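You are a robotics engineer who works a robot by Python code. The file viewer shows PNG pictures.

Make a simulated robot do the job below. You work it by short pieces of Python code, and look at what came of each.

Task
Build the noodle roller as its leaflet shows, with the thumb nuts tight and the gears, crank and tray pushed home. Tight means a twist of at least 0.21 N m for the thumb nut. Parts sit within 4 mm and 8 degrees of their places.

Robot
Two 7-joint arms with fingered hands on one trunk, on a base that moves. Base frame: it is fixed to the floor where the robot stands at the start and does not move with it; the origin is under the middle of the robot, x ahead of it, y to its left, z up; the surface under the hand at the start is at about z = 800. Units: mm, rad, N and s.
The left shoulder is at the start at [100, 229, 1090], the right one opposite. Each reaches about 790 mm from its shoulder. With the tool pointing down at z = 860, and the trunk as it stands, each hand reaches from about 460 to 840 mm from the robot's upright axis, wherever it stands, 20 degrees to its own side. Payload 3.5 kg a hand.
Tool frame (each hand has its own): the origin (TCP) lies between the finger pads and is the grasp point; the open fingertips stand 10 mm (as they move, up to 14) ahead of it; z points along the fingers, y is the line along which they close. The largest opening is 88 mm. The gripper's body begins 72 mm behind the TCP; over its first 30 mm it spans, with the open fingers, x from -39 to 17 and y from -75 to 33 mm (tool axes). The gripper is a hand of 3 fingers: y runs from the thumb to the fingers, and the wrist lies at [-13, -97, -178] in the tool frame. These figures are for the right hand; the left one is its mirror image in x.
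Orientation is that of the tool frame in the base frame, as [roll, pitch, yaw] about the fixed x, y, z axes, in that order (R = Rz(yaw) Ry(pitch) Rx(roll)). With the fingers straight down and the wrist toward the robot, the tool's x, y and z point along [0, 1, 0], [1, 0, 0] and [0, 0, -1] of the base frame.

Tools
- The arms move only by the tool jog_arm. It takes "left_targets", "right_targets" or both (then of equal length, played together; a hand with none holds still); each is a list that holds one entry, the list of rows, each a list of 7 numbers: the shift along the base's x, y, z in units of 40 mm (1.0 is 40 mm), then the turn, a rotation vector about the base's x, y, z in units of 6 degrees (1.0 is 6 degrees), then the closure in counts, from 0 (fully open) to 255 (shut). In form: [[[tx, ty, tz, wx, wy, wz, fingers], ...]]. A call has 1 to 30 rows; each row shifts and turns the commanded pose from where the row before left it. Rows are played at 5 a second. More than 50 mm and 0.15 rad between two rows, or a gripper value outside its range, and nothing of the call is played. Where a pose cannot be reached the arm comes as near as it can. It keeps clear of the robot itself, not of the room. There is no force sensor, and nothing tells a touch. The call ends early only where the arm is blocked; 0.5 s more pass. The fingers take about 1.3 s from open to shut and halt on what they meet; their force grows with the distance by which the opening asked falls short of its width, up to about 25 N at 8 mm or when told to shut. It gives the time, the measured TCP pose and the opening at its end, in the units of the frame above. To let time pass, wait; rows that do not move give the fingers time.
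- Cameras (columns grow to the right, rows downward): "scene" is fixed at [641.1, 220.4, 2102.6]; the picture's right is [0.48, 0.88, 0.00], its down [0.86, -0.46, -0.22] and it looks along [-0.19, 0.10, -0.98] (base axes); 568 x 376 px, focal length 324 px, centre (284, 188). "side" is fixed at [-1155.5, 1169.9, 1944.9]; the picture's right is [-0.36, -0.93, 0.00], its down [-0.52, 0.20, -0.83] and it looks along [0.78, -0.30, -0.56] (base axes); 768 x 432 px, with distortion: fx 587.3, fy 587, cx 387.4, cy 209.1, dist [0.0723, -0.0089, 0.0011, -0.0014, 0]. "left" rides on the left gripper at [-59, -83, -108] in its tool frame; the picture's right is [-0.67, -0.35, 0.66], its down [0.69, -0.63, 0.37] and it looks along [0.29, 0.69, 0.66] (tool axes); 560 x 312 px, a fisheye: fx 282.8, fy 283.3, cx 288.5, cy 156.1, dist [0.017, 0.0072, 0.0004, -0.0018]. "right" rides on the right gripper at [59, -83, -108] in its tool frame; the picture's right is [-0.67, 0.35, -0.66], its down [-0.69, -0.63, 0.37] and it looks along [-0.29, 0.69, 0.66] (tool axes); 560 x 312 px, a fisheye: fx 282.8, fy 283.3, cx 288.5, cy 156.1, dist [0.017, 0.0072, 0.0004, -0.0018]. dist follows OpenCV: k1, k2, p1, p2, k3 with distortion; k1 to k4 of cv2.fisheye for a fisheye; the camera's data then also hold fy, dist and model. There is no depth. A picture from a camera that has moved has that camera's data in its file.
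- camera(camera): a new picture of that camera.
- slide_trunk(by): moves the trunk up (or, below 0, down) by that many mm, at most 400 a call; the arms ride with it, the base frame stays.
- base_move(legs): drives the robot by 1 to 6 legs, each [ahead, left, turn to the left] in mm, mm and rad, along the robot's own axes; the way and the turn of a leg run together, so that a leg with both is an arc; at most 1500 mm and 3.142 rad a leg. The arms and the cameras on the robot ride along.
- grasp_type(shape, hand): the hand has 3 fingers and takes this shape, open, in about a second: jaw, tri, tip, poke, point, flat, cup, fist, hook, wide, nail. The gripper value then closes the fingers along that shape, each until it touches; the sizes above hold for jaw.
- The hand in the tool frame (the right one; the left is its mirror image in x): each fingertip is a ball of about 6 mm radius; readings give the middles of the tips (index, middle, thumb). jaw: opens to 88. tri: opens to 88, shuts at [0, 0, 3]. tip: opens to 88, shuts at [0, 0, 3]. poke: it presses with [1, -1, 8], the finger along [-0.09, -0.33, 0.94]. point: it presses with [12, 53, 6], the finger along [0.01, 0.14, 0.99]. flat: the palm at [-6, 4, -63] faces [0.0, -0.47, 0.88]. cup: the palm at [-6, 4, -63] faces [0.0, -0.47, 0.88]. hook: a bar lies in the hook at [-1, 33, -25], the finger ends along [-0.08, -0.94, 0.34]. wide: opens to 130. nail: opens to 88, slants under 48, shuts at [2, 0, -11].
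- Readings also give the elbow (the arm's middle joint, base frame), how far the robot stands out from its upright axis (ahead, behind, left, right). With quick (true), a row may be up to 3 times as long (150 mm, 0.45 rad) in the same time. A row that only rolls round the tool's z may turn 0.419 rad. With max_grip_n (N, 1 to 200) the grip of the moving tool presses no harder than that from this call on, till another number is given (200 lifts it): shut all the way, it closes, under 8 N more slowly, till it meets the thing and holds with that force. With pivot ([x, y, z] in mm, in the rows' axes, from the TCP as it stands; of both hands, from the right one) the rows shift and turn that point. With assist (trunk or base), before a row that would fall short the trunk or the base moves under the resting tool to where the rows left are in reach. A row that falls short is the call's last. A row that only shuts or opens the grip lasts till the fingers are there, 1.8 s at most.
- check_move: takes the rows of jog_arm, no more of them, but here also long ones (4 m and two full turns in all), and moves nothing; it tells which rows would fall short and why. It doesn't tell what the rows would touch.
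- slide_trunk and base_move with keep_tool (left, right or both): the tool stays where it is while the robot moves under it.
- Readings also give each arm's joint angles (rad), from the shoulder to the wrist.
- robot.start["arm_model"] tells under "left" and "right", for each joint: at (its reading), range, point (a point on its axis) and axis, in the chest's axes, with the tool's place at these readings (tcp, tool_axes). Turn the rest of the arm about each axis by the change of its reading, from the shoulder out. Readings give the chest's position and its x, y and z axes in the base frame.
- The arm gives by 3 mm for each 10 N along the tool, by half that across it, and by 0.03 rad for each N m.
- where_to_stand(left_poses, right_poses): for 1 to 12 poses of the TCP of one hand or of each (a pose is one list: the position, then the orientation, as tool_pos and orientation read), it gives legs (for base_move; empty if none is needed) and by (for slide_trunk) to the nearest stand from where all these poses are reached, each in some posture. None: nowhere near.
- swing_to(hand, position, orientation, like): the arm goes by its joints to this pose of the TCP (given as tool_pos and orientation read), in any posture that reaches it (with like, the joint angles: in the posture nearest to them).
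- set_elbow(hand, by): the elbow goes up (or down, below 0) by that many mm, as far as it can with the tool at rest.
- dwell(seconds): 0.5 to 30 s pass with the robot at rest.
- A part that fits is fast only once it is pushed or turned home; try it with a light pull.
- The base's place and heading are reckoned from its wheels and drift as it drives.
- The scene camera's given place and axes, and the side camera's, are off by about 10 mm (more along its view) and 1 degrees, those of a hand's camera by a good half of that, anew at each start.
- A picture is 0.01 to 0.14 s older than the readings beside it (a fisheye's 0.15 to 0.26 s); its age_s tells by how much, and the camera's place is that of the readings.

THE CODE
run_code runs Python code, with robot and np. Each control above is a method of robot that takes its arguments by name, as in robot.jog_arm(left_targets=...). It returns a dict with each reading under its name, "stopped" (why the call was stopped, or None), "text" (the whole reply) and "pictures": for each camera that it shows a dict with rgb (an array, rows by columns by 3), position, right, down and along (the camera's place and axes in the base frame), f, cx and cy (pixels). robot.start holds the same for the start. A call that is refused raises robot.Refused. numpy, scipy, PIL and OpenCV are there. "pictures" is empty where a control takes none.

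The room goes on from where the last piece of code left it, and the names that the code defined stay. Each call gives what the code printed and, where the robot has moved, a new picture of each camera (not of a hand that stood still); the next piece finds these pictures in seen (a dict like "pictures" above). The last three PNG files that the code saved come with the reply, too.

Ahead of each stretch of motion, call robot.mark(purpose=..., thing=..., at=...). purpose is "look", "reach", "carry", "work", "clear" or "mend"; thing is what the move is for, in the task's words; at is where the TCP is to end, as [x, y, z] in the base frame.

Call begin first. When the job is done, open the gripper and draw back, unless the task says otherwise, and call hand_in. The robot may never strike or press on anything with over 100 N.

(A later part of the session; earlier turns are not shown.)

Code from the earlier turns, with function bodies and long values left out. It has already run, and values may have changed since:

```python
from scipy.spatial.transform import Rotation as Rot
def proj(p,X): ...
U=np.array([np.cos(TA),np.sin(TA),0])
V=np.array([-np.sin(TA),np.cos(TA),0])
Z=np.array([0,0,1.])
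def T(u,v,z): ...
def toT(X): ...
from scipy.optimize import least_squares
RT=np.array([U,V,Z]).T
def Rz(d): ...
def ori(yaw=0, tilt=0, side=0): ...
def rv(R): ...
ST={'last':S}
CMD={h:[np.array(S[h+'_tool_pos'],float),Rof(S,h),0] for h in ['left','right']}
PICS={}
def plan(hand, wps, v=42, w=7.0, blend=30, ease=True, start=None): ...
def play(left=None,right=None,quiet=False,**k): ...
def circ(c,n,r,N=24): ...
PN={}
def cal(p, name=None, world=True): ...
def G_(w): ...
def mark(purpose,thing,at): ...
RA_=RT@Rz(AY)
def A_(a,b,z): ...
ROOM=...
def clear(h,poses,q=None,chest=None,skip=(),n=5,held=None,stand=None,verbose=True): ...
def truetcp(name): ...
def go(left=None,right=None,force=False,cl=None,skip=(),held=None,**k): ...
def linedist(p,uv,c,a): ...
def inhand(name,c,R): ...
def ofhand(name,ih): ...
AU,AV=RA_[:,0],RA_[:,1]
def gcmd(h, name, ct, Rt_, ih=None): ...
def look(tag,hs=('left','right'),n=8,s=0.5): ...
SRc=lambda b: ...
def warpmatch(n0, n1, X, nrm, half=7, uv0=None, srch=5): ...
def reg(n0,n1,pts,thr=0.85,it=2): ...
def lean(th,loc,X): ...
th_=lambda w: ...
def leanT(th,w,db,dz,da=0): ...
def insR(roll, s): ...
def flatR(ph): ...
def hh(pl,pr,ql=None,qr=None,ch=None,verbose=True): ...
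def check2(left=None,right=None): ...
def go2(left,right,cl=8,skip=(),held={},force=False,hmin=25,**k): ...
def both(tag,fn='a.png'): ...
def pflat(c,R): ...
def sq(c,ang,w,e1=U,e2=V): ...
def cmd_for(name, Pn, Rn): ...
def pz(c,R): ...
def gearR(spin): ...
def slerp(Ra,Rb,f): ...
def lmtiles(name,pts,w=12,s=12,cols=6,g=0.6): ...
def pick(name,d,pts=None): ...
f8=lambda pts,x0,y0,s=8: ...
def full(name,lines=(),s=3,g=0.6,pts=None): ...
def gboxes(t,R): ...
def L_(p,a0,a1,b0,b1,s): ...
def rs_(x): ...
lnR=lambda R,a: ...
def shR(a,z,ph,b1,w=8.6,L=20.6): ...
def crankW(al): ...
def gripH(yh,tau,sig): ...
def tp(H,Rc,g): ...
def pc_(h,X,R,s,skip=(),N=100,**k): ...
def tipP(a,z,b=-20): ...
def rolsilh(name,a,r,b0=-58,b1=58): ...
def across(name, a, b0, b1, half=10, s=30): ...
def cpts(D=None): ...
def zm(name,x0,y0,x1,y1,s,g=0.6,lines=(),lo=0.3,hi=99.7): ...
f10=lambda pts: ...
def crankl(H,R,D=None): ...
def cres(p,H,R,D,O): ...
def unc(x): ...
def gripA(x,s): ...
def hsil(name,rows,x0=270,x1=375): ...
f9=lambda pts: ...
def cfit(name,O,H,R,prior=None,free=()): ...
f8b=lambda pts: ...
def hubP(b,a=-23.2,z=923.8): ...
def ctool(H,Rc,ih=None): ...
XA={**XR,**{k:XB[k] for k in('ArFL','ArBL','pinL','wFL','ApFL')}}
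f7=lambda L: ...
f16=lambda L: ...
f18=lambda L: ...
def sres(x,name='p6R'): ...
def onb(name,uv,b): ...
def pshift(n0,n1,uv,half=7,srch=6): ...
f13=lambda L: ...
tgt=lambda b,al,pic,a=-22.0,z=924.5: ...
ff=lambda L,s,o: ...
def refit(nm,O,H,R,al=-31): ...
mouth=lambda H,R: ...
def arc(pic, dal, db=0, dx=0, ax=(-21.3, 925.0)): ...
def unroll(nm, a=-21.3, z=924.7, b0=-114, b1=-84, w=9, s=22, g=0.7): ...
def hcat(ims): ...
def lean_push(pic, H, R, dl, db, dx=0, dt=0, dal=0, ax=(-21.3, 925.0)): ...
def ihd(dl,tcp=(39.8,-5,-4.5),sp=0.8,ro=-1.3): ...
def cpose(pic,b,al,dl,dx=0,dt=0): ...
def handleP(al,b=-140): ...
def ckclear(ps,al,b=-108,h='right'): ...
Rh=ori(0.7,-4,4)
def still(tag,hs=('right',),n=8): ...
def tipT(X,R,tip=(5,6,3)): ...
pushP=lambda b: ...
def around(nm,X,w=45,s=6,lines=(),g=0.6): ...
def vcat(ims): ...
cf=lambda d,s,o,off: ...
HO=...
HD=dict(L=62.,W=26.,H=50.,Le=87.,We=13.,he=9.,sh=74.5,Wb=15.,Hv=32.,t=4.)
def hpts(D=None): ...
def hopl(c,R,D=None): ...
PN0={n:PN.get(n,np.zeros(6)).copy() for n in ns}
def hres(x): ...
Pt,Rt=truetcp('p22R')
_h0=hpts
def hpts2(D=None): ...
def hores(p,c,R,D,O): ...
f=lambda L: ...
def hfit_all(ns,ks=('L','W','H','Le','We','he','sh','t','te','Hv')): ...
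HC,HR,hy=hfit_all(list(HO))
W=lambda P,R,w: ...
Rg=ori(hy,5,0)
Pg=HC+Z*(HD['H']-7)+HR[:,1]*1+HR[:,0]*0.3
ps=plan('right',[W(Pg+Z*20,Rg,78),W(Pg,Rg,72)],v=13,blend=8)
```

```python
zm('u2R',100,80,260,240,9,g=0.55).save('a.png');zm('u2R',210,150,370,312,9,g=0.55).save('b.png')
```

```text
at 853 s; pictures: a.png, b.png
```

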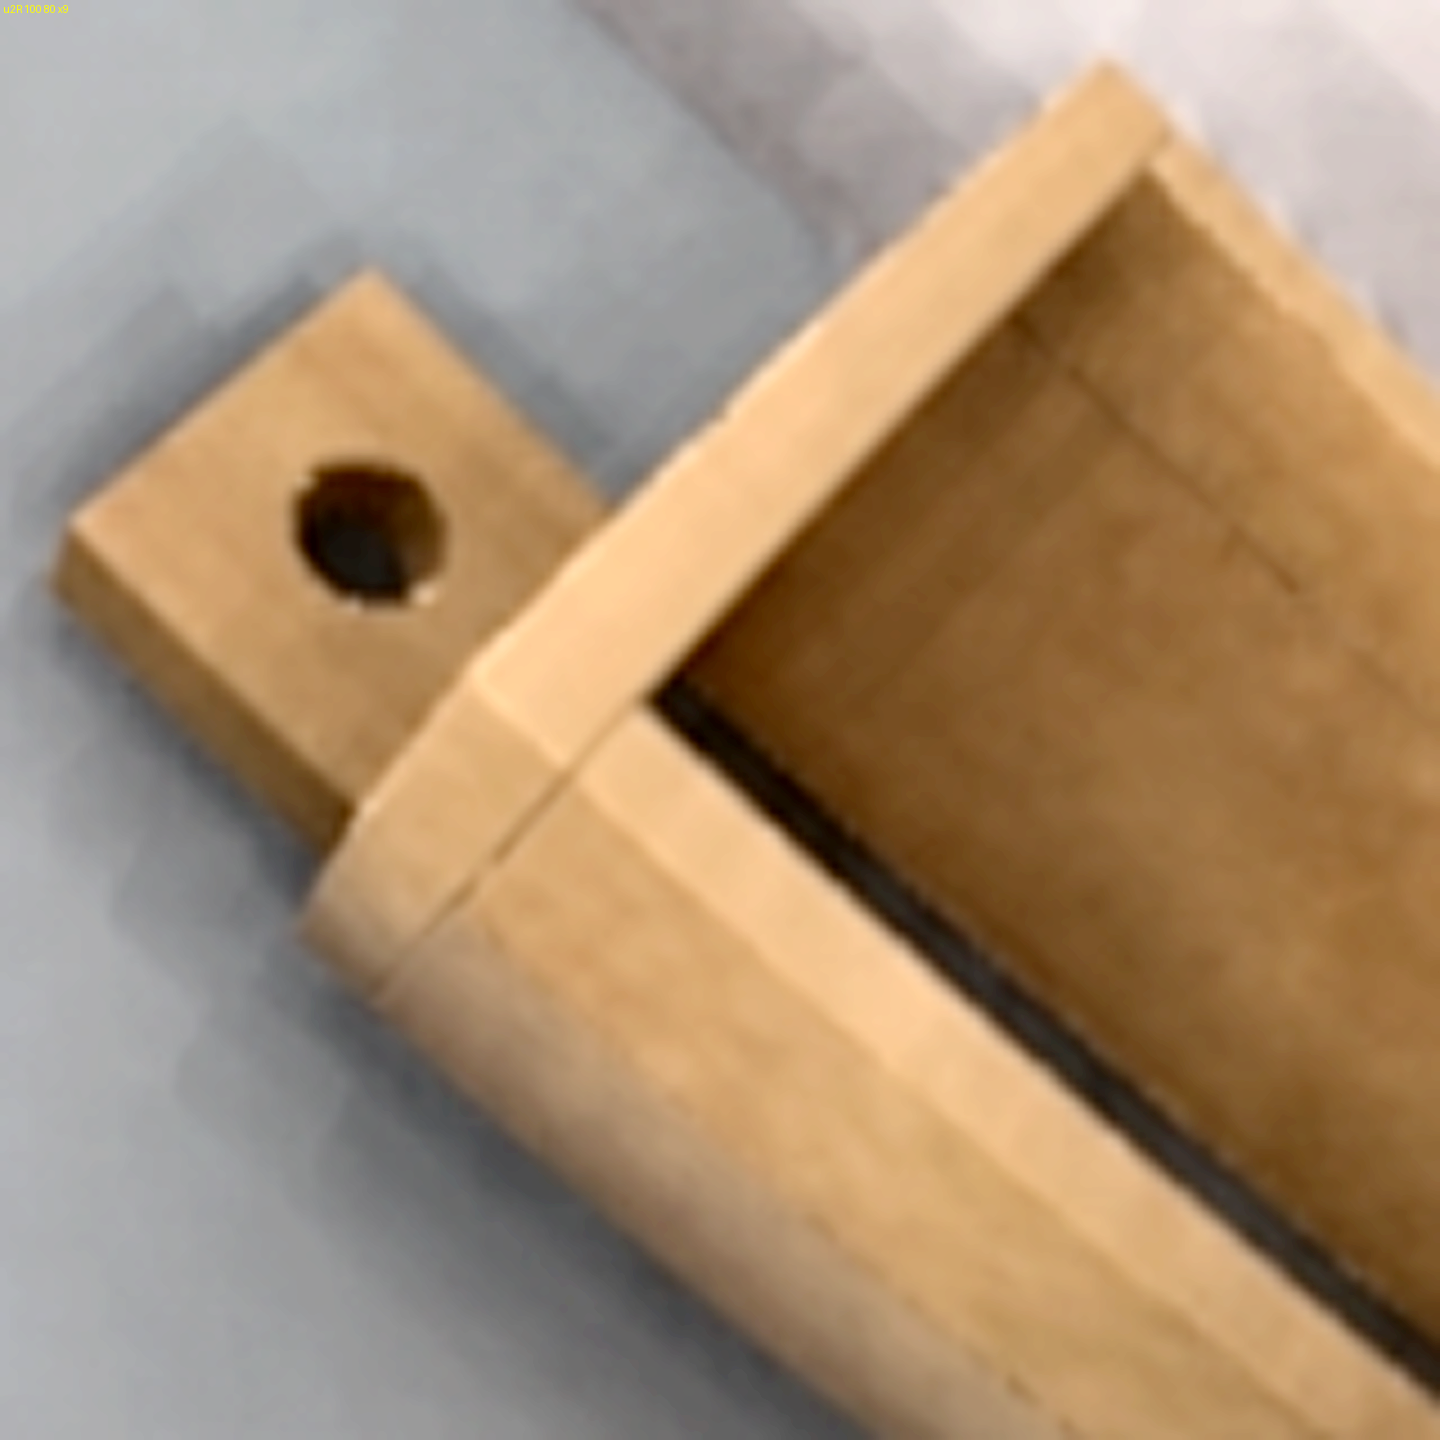

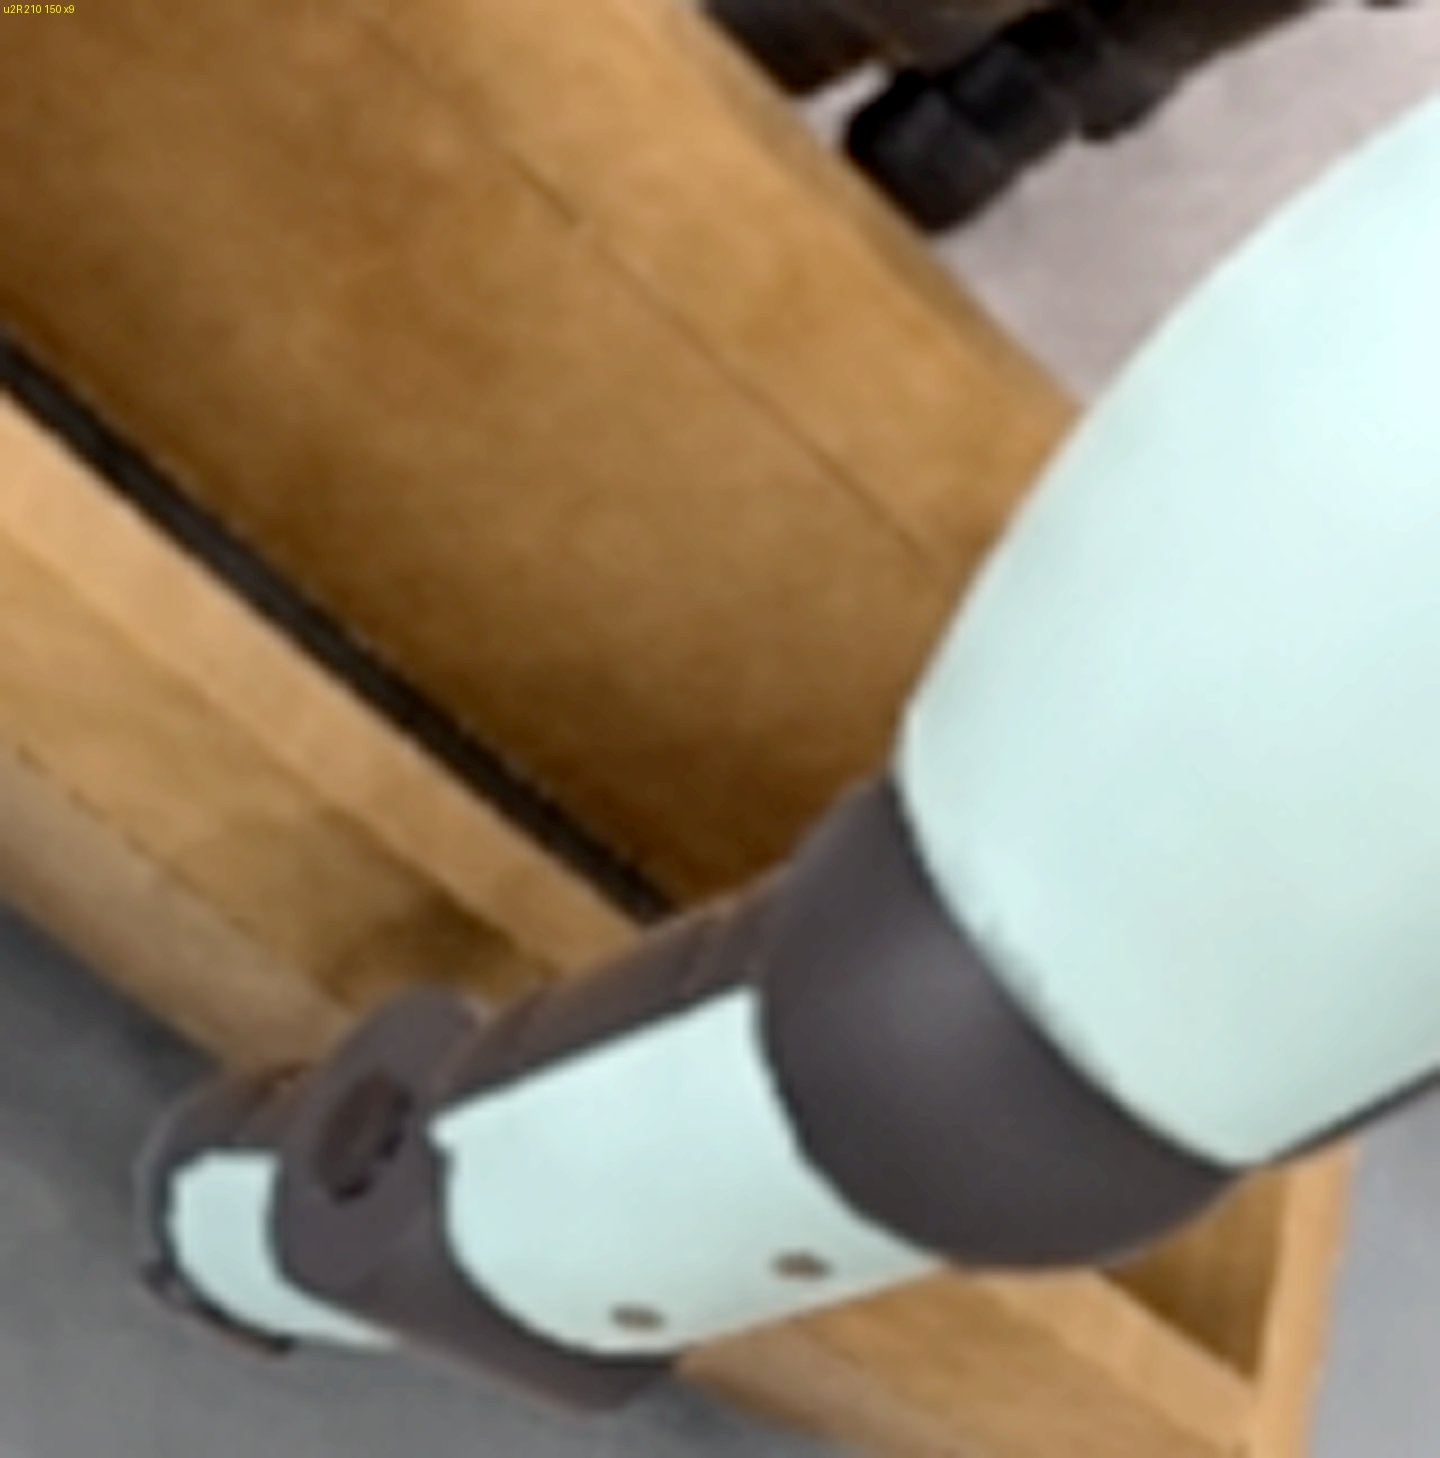

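```python
fa=lambda L:ff(L,9,[100,80]);fb=lambda L:ff(L,9,[210,150])
HO['u1R']['bLn']=HO['u1R'].pop('kLn')
HO['u2R']={k:fa(v) for k,v in {'fL':(1106,56),'nL':(466,674),'ifL':(1144,167),'inL':(644,701),'eLf':(370,264),'eLn':(70,521),'zLn':(48,586),'hL':(369,533),'bLn':(296,930)}.items()}
HO['u2R'].update({'inR':fb((1256,1388)),'fL-fR':np.vstack([fa([(1250,205),(1420,378)]),fb([(700,12),(880,200),(1070,398)])]),'inL-inR':np.vstack([fa([(800,850),(1100,1122)]),fb([(0,392),(300,664),(620,920),(1150,1315)])]),'fR-nR':fb([(1360,1170),(1330,1300),(1304,1440)]),'nL-fL':fa([(600,527),(850,282),(1000,150)])})
HD.update(Hv=32.,Wb=15.)
HC,HR,hy=hfit_all(list(HO),ks=('L','W','H','Le','We','he','sh','t','te','Wb'))
for n in('u1R','u2R'): print(hores(cal(n),HC,HR,HD,HO[n]).round(1),toT(PN[n][:3]).round(1),np.degrees(PN[n][3:]).round(2))
Pt,Rt=truetcp('u2R');print('tcp in hopper',(HR.T@(Pt-HC)).round(1),np.degrees(rv(HR.T@Rt@ori(hy,5,0).T@HR)).round(2));print(ST['last']['right_fingertips'])
```

```text
[732.6 -55.6  -2.9] {'L': 61.9, 'W': 28.3, 'H': 50.0, 'Le': 87.2, 'We': 13.8, 'he': 8.2, 'sh': 74.9, 't': 4.6, 'te': 6.0, 'Wb': 18.0} rms 1.21
[ 0.5  1.  -2.6 -3.4  0.8  0.3  0.7 -0.5  0.5 -0.2  0.4  0.5 -0.5 -0.1 -1.1  0.1  0.5  0.2  1.   0.6  0.2  0.   1.   1.9  0.6  0.5  1.6 -0.1  2. ] [-0.1  0.1 -0.9] [ 0.01 -0.08  0.08]
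[ 0.1  0.   0.1 -0.9 -0.2  0.4 -1.6 -0.  -0.   0.8 -0.6 -0.2 -1.5 -0.  -0.7 -1.1  0.9 -0.2 -0.5  0.1  0.5  0.6  1.2  0.5  0.3  0.6  0.1  0.5  1.8  1.   0.   1.2  0.5
  0.6  1.1  1.7  0.5] [ 0.  -0.2 -0.3] [-0.12 -0.51 -0.05]
tcp in hopper [ 2.6 -0.3 42.8] [ 0.12  0.49 -0.26]
[[4.9, 41.9, 4.5], [-8.4, 41.7, 2.8], [0.1, -42.9, 1.9]]
at 853 s; pictures: none, as the robot has not moved
```

```python
W=lambda P,R,w:(*cmd_for('u2R',P,R),G_(w))
Pg=HC+HR@[0.2,0.5,43];Rg=Rt
play(right=[W(Pg,Rg,64),W(Pg,Rg,50)]);print(ST['last']['right_fingertips'])
mark('carry','hopper',W(A_(0,0,990),Rg,50)[0])
play(right=[W(Pg+Z*z-U*x,Rg,50) for z,x in((3,0),(9,1),(16,3))]);look('u3',('right',));print(ST['last']['right_fingertips'])
HI=(Rt.T@(HC-Pg),Rt.T@HR)
zm('u3R',100,80,260,240,9,g=0.55).save('a.png');zm('u3R',210,150,370,312,9,g=0.55).save('b.png');zm('u3R',90,70,370,312,5,g=0.55,lines=hopl(*ofhand('u3R',HI))).save('c.png')
```

```text
t 855.5 stopped None base [-142.6, 193.5, 0.274] chest [-104.2, 203.5, 1085.1]
right T [696.7 -88.2 844.7] err [-2.5 -1.6  2.5] rot err [-0.12  0.15 -0.05] w 52.6 elb [ 296. -105. 1039.] q [ 1.48  0.66 -1.02  0.6   1.35 -0.94  0.61]
[[5.6, 33.5, 1.8], [-7.9, 33.3, 3.2], [0.3, -31.8, 1.8]]
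t 856.6 stopped None base [-142.6, 193.5, 0.274] chest [-104.2, 203.6, 1085.1]
right T [692.3 -89.8 859.9] err [-4.  -3.3  1.7] rot err [-0.    0.13 -0.05] w 52.6 elb [ 292. -125. 1046.] q [ 1.48  0.71 -1.01  0.7   1.34 -0.99  0.67]
right settled [725.1 -55.1 859.4] err [-4.4 -2.7  1.2] [-0.11  0.12  0.09]
[[5.6, 33.5, 1.8], [-7.9, 33.3, 3.2], [0.3, -31.8, 1.8]]
at 857 s; pictures: scene, right, side, a.png, b.png, c.png
```

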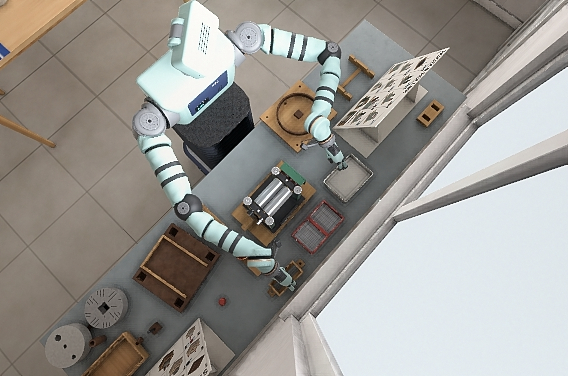

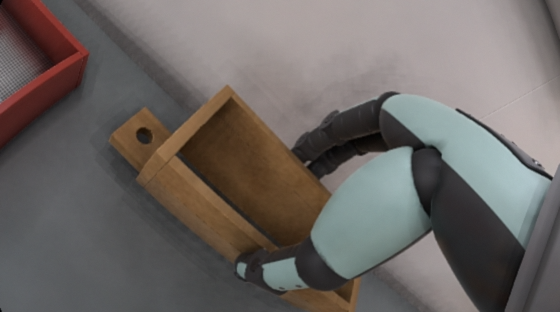

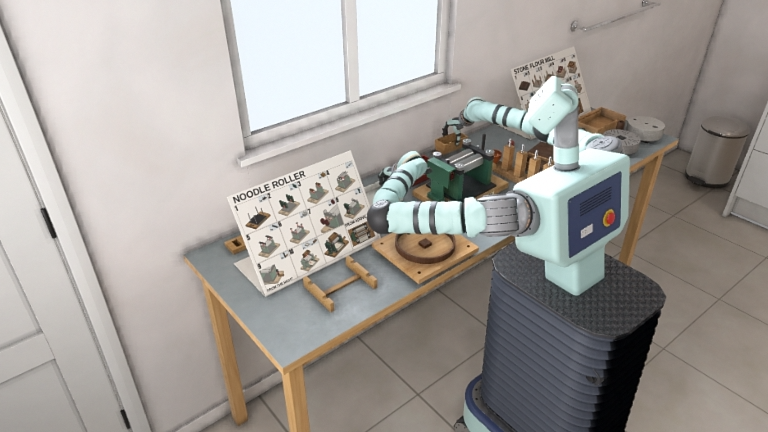

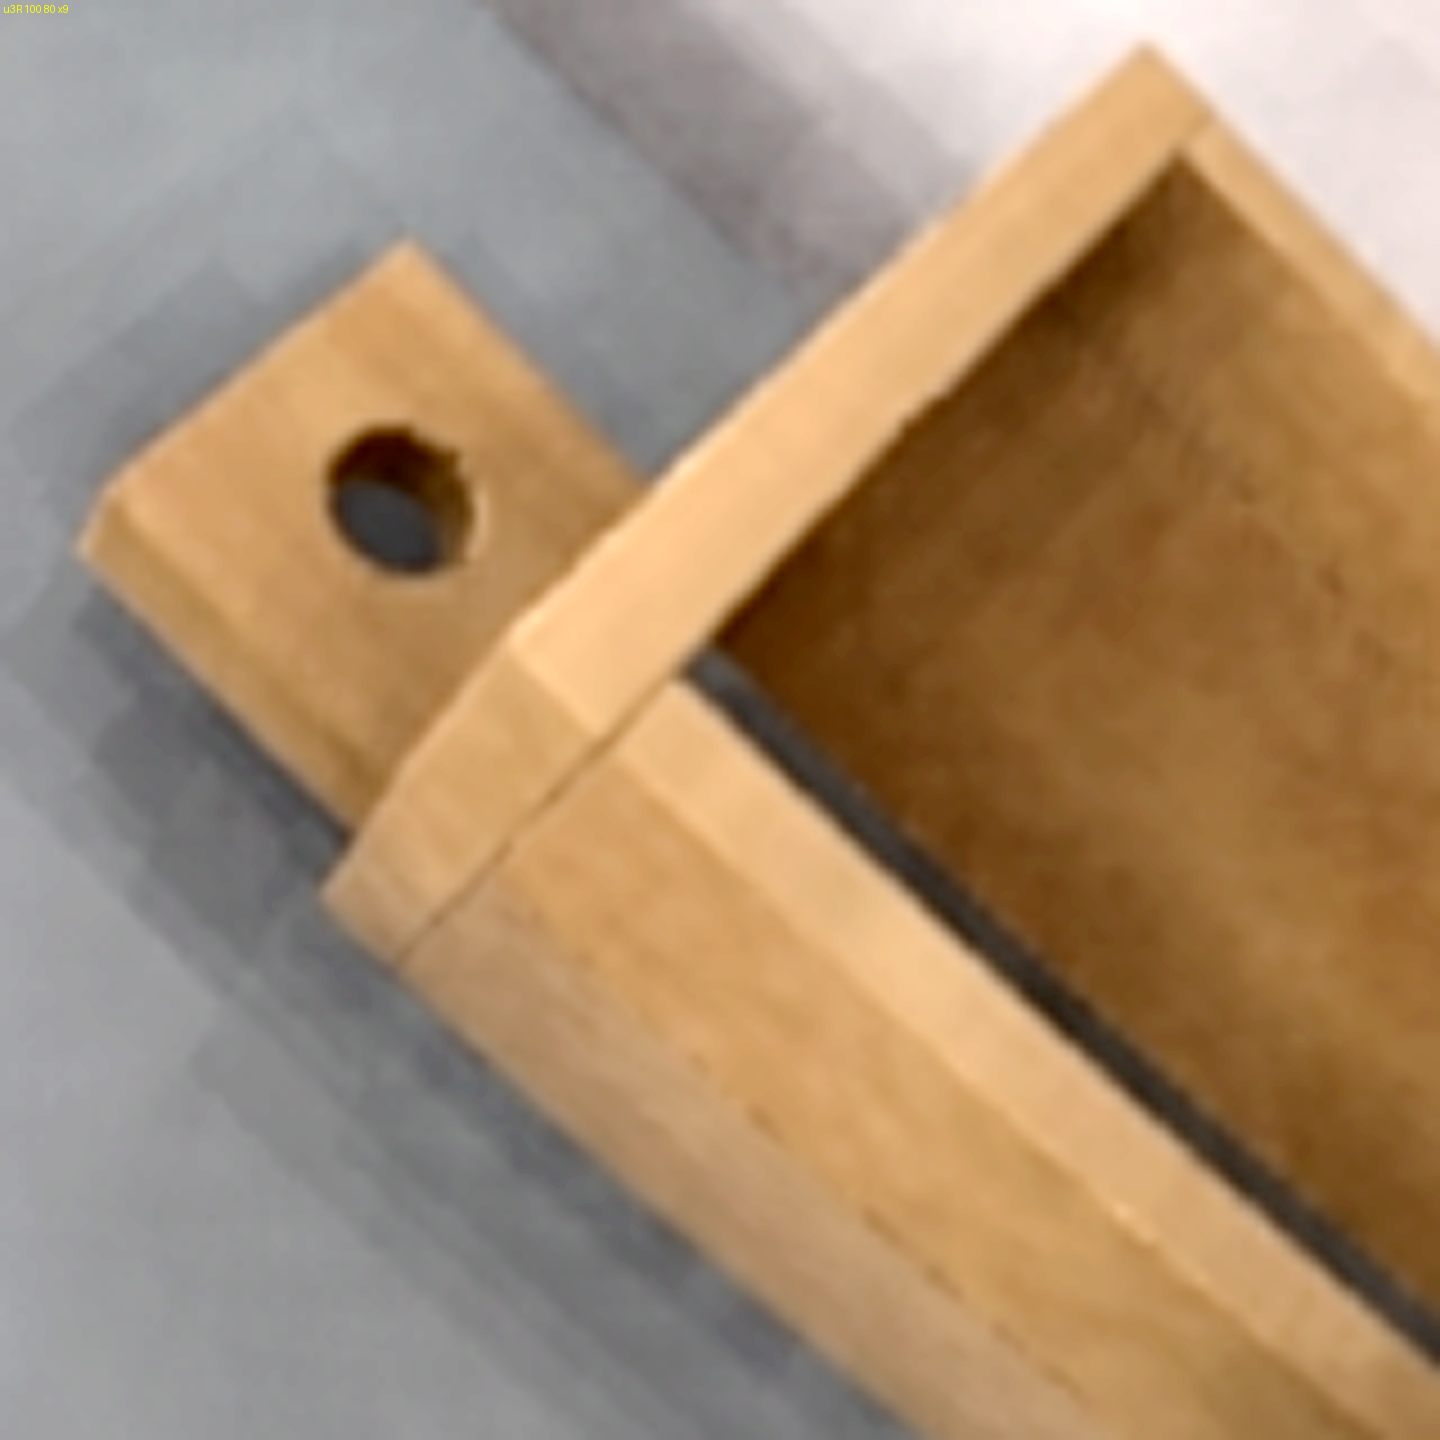

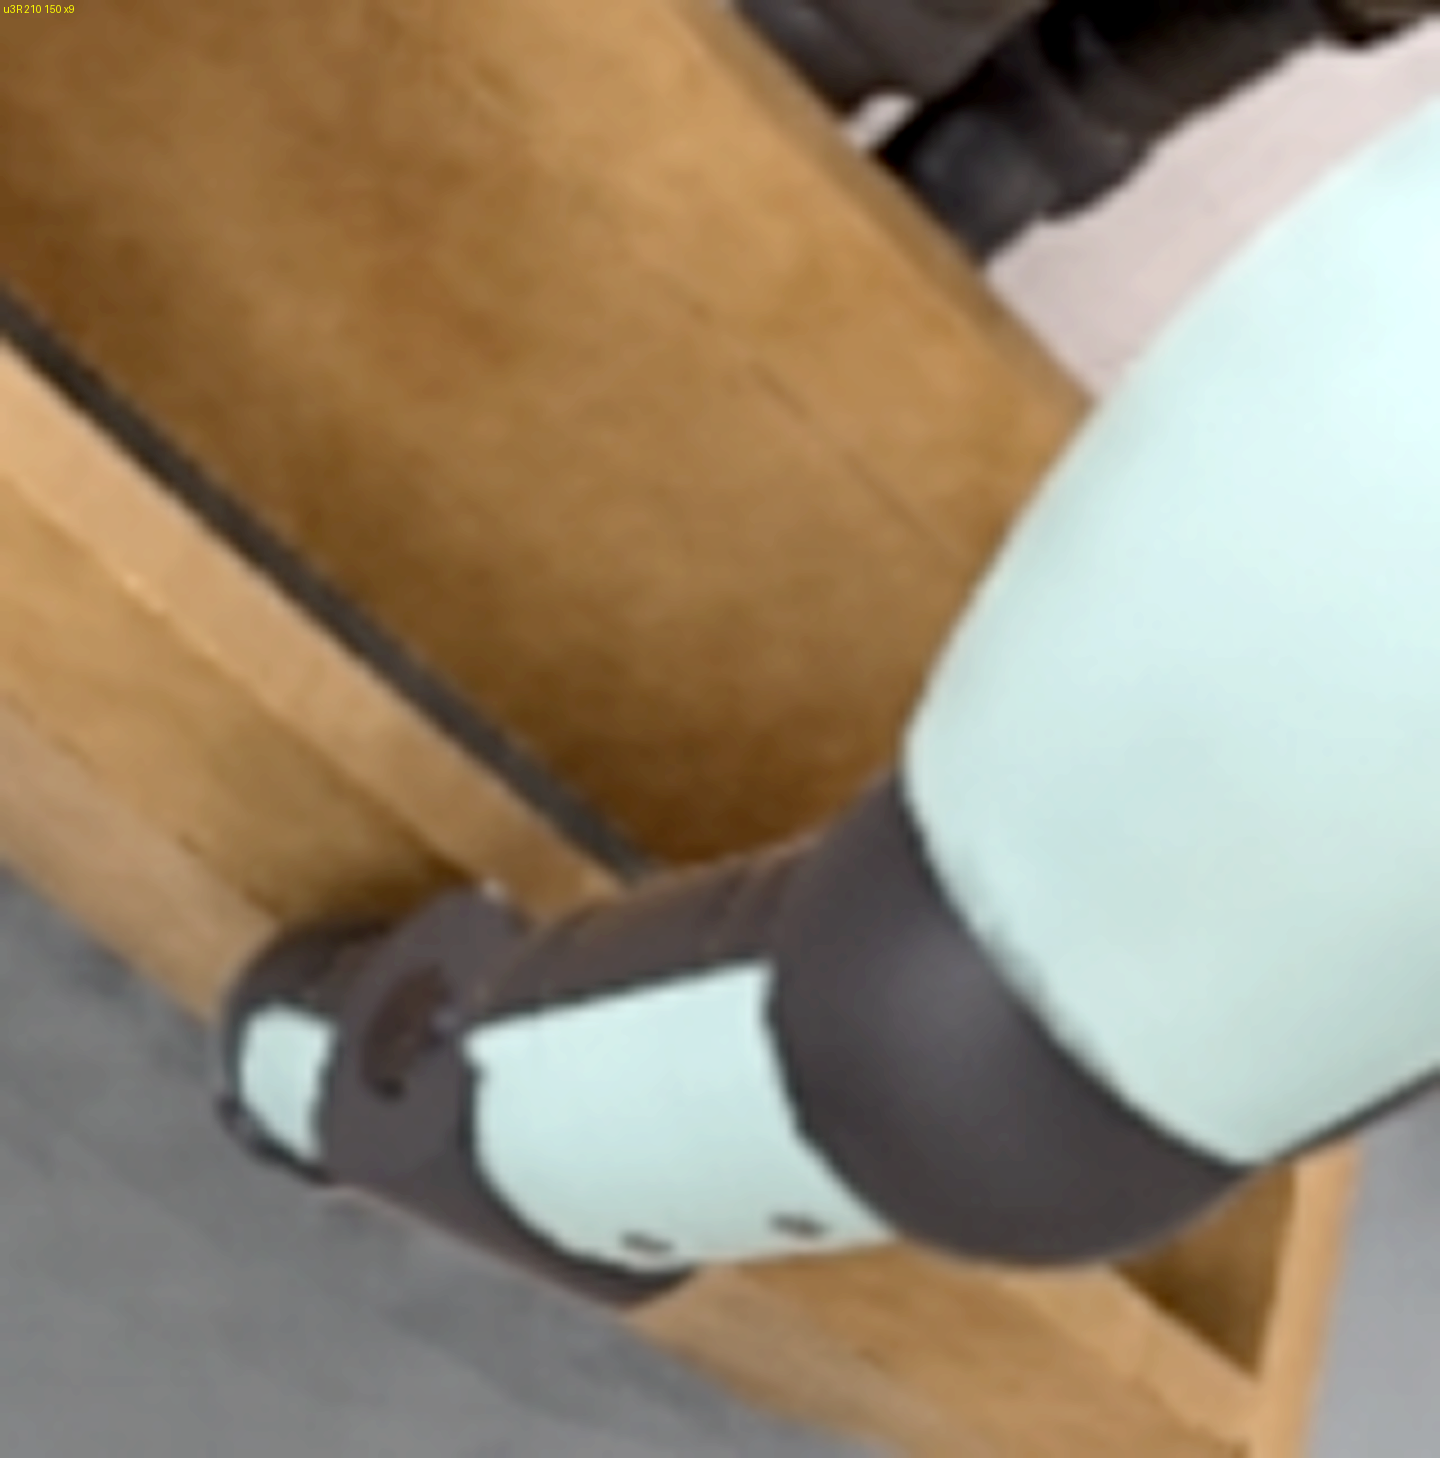

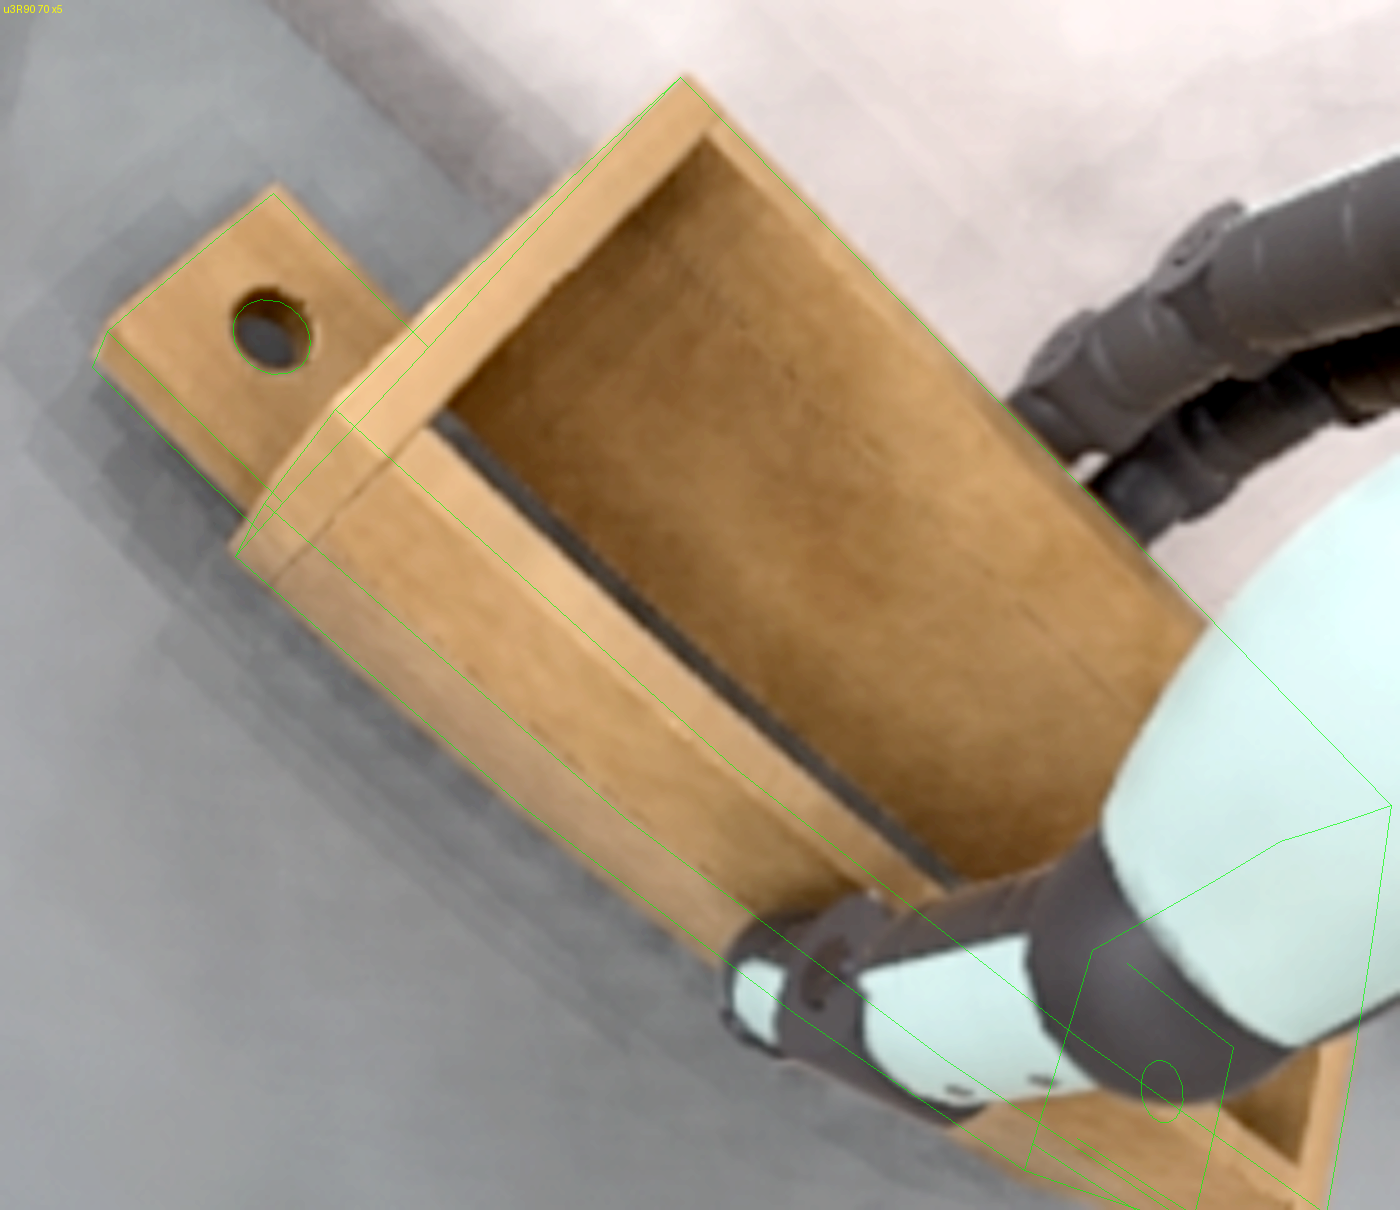

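```python
HO3={k:fa(v) for k,v in {'fL':(1145,38),'nL':(504,640),'ifL':(1180,154),'inL':(674,675),'eLf':(407,234),'eLn':(107,487),'zLn':(76,548),'hL':(401,501),'bLn':(320,893)}.items()}
HO3.update({'inR':fb((1256,1382)),'fL-fR':np.vstack([fa([(1290,185),(1420,322)]),fb([(742,12),(900,182),(1085,392)])]),'inL-inR':np.vstack([fa([(800,795),(1100,1075)]),fb([(0,340),(300,618),(600,868),(1150,1303)])]),'fR-nR':fb([(1364,1170),(1333,1300),(1305,1440)]),'nL-fL':fa([(620,518),(850,298),(1000,163)])})
def hfit(nm,O,c,R):
    un=lambda x:(c+R@x[:3],R@Rot.from_rotvec(np.radians(x[3:])).as_matrix())
    s=least_squares(lambda x:hores(cal(nm),*un(x),HD,O),np.zeros(6),loss='soft_l1');print('hfit d',s.x.round(2),'rms %.2f'%s.fun.std(),'sd',np.sqrt(np.diag(np.linalg.inv(s.jac.T@s.jac))).round(2));return un(s.x)
c2,R2=hfit('u2R',HO['u2R'],HC,HR)
c3,R3=hfit('u3R',HO3,*ofhand('u3R',HI));HI=inhand('u3R',c3,R3);print(HI[0].round(1),np.degrees(rv(HR.T@R3)).round(1))
hpp=np.vstack([np.linspace(L[i],L[i+1],4) for L in hopl(np.zeros(3),np.eye(3)) for i in range(len(L)-1)])@HI[1].T+HI[0]
g=CMD['right'][2]
hW=lambda pic,c,R=RA_:(*gcmd('right',pic,c,R,ih=HI),g)
ps=plan('right',[hW('u3R',T(712,-50,865),R3),hW('u3R',T(650,20,965),slerp(R3,RA_,0.5)),hW('u3R',A_(30,-15,1003)),hW('u3R',A_(0,0,995)),hW('u3R',A_(0,0,981))],v=34,blend=35)
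del ROOM['hopper']
go(right=ps,held=hpp,cl=8);look('u4',('right',))
full('u4R',hopl(*ofhand('u4R',HI)),pts=XA).save('a.png')
```

```text
hfit d [ 0.12 -0.05 -0.01 -0.11 -0.12 -0.05] rms 0.74 sd [0.24 0.11 0.18 0.16 0.19 0.13]
hfit d [-0.58  0.68  0.84  0.45 -0.83 -0.58] rms 0.67 sd [0.24 0.11 0.17 0.14 0.18 0.13]
[ 0.1 -4.1 42. ] [ 0.2 -1.4 -0.6]
right ok rows 13 min margin 0.56 j4 row 12 err 0.0 camgap 100 max dq 0.14 elbow zmin 1052 end elb [ 300. -153. 1150.] q [ 1.77  1.   -1.11  1.95  1.69 -1.83  1.88]
  clear: [('pinR', (19, 'held', 12)), ('pinL', (20, 'held', 12)), ('rod54-74', (21, 'held', 8)), ('guardl', (22, 'held', 12))]
t 860.8 stopped None base [-142.6, 193.5, 0.274] chest [-104.6, 203.7, 1084.8]
right T [ 470.   100.5 1022. ] err [-2.  -2.5  0.1] rot err [ 0.16  0.09 -0.12] w 53.3 elb [ 255. -176. 1154.] q [ 1.78  1.03 -1.12  1.98  1.7  -1.83  1.89]
right settled [ 496.9  125.7 1023.6] err [-2.2 -3.9  1.6] [-0.    0.   -0.08]
at 861 s; pictures: scene, right, side, a.png
```

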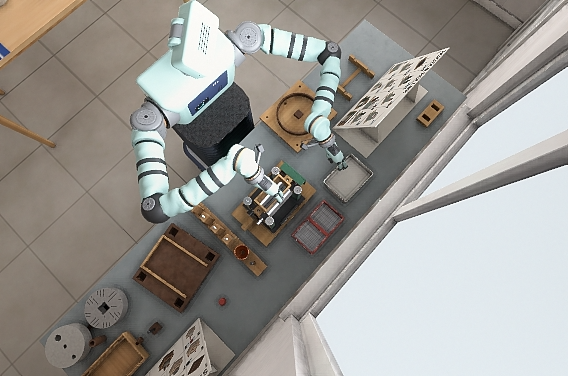

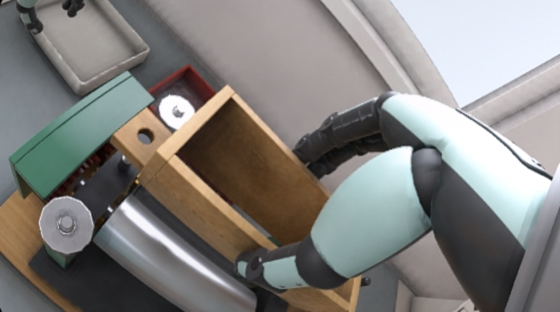

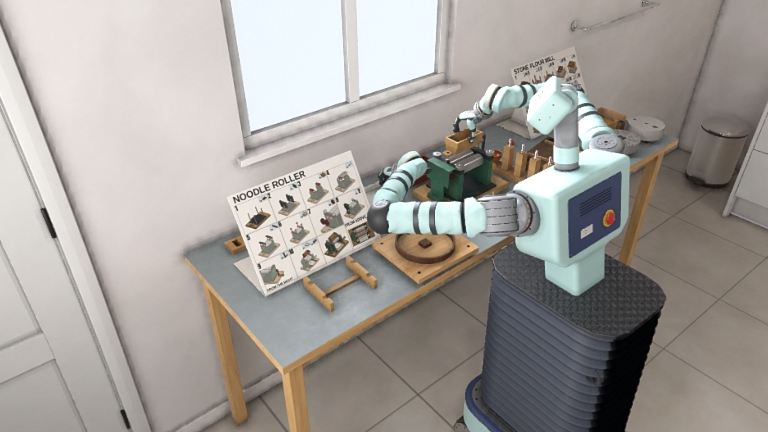

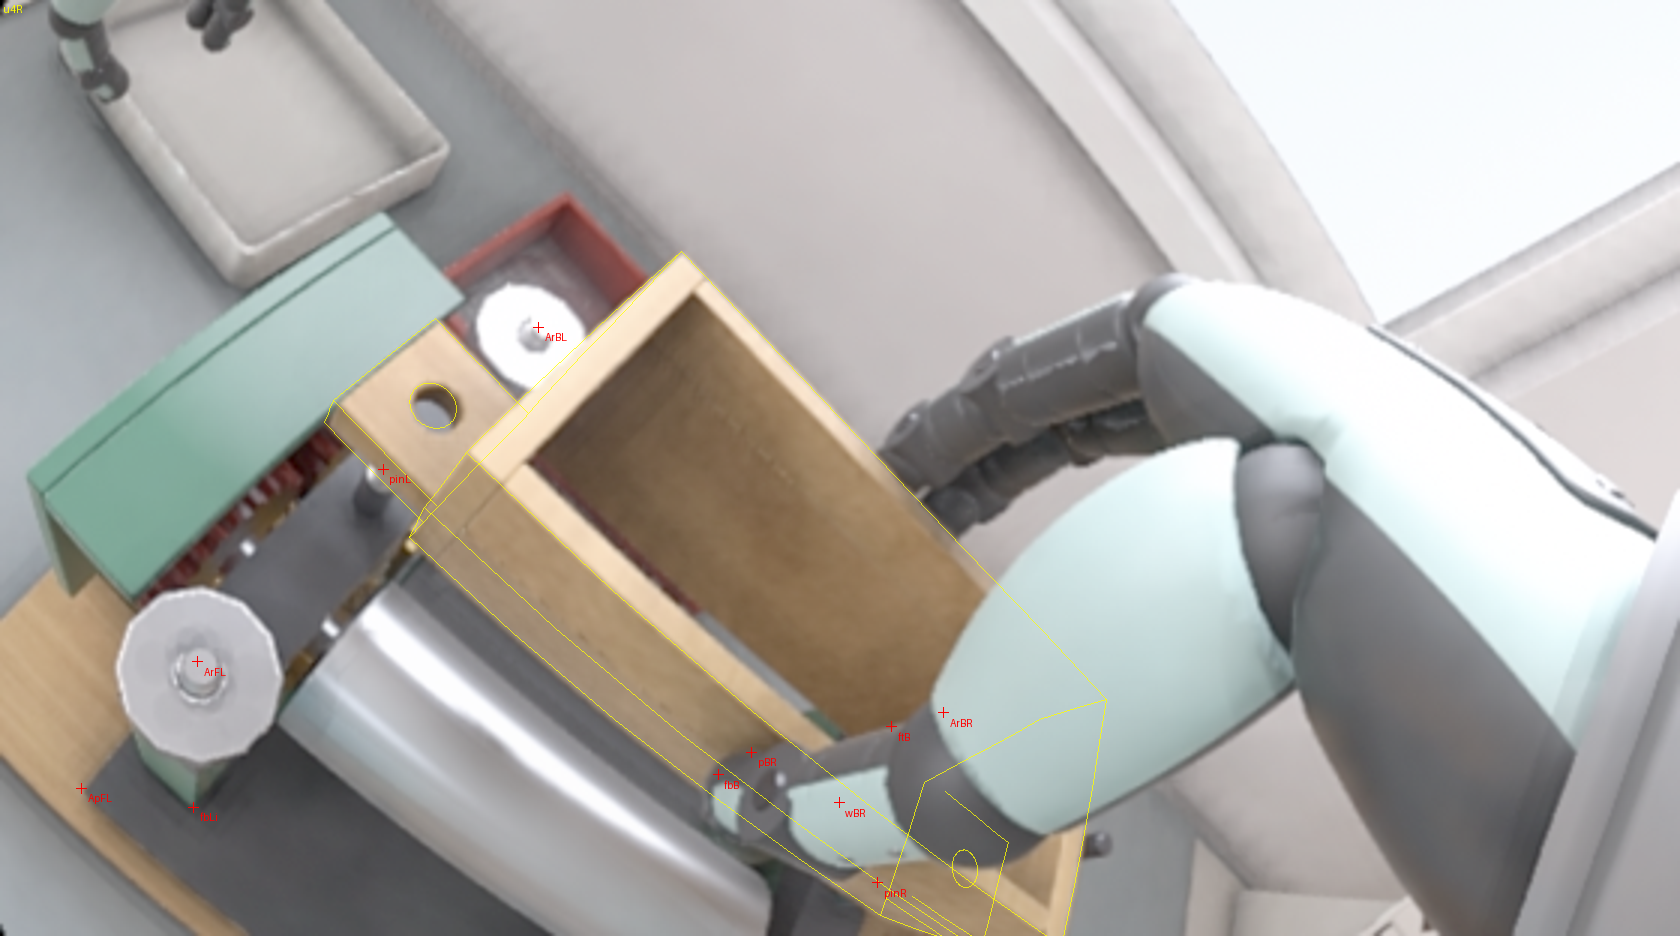

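```python
zm('u4R',30,80,200,280,8,g=0.7,lines=[circ(A_(0,74.7,z),Z,4) for z in(946.8,961)]+[circ(A_(-54.2,74.7,961),Z,15),circ(A_(54.2,74.7,961),Z,15)]).save('a.png')
lmtiles('u4R',{k:XA[k] for k in('ArFL','ArBL','pinL','ApFL','fbLi')},w=12,s=14).save('b.png')
zm('u4R',80,170,380,312,6,g=0.7,lines=[[A_(-22.6+21*np.cos(t),b,924+21*np.sin(t)) for t in np.linspace(0,6.29,40)] for b in(-62,62)]+[[A_(-65,-65.5,946.5),A_(65,-65.5,946.5)]]).save('c.png')
for uv in((144.5,135.7),(226,84),(157,151),(349,303),(175,155)): print(uv,pshift('u3R','u4R',uv,6))
```

```text
(144.5, 135.7) (array([3.33, 1.17]), 0.77)
(226, 84) (array([ 6., -6.]), 0.42)
(157, 151) (array([ 5.67, -5.5 ]), 0.88)
(349, 303) (array([-0.17, -0.5 ]), 0.98)
(175, 155) (array([ 0.17, -0.67]), 0.96)
at 861 s; pictures: a.png, b.png, c.png
```

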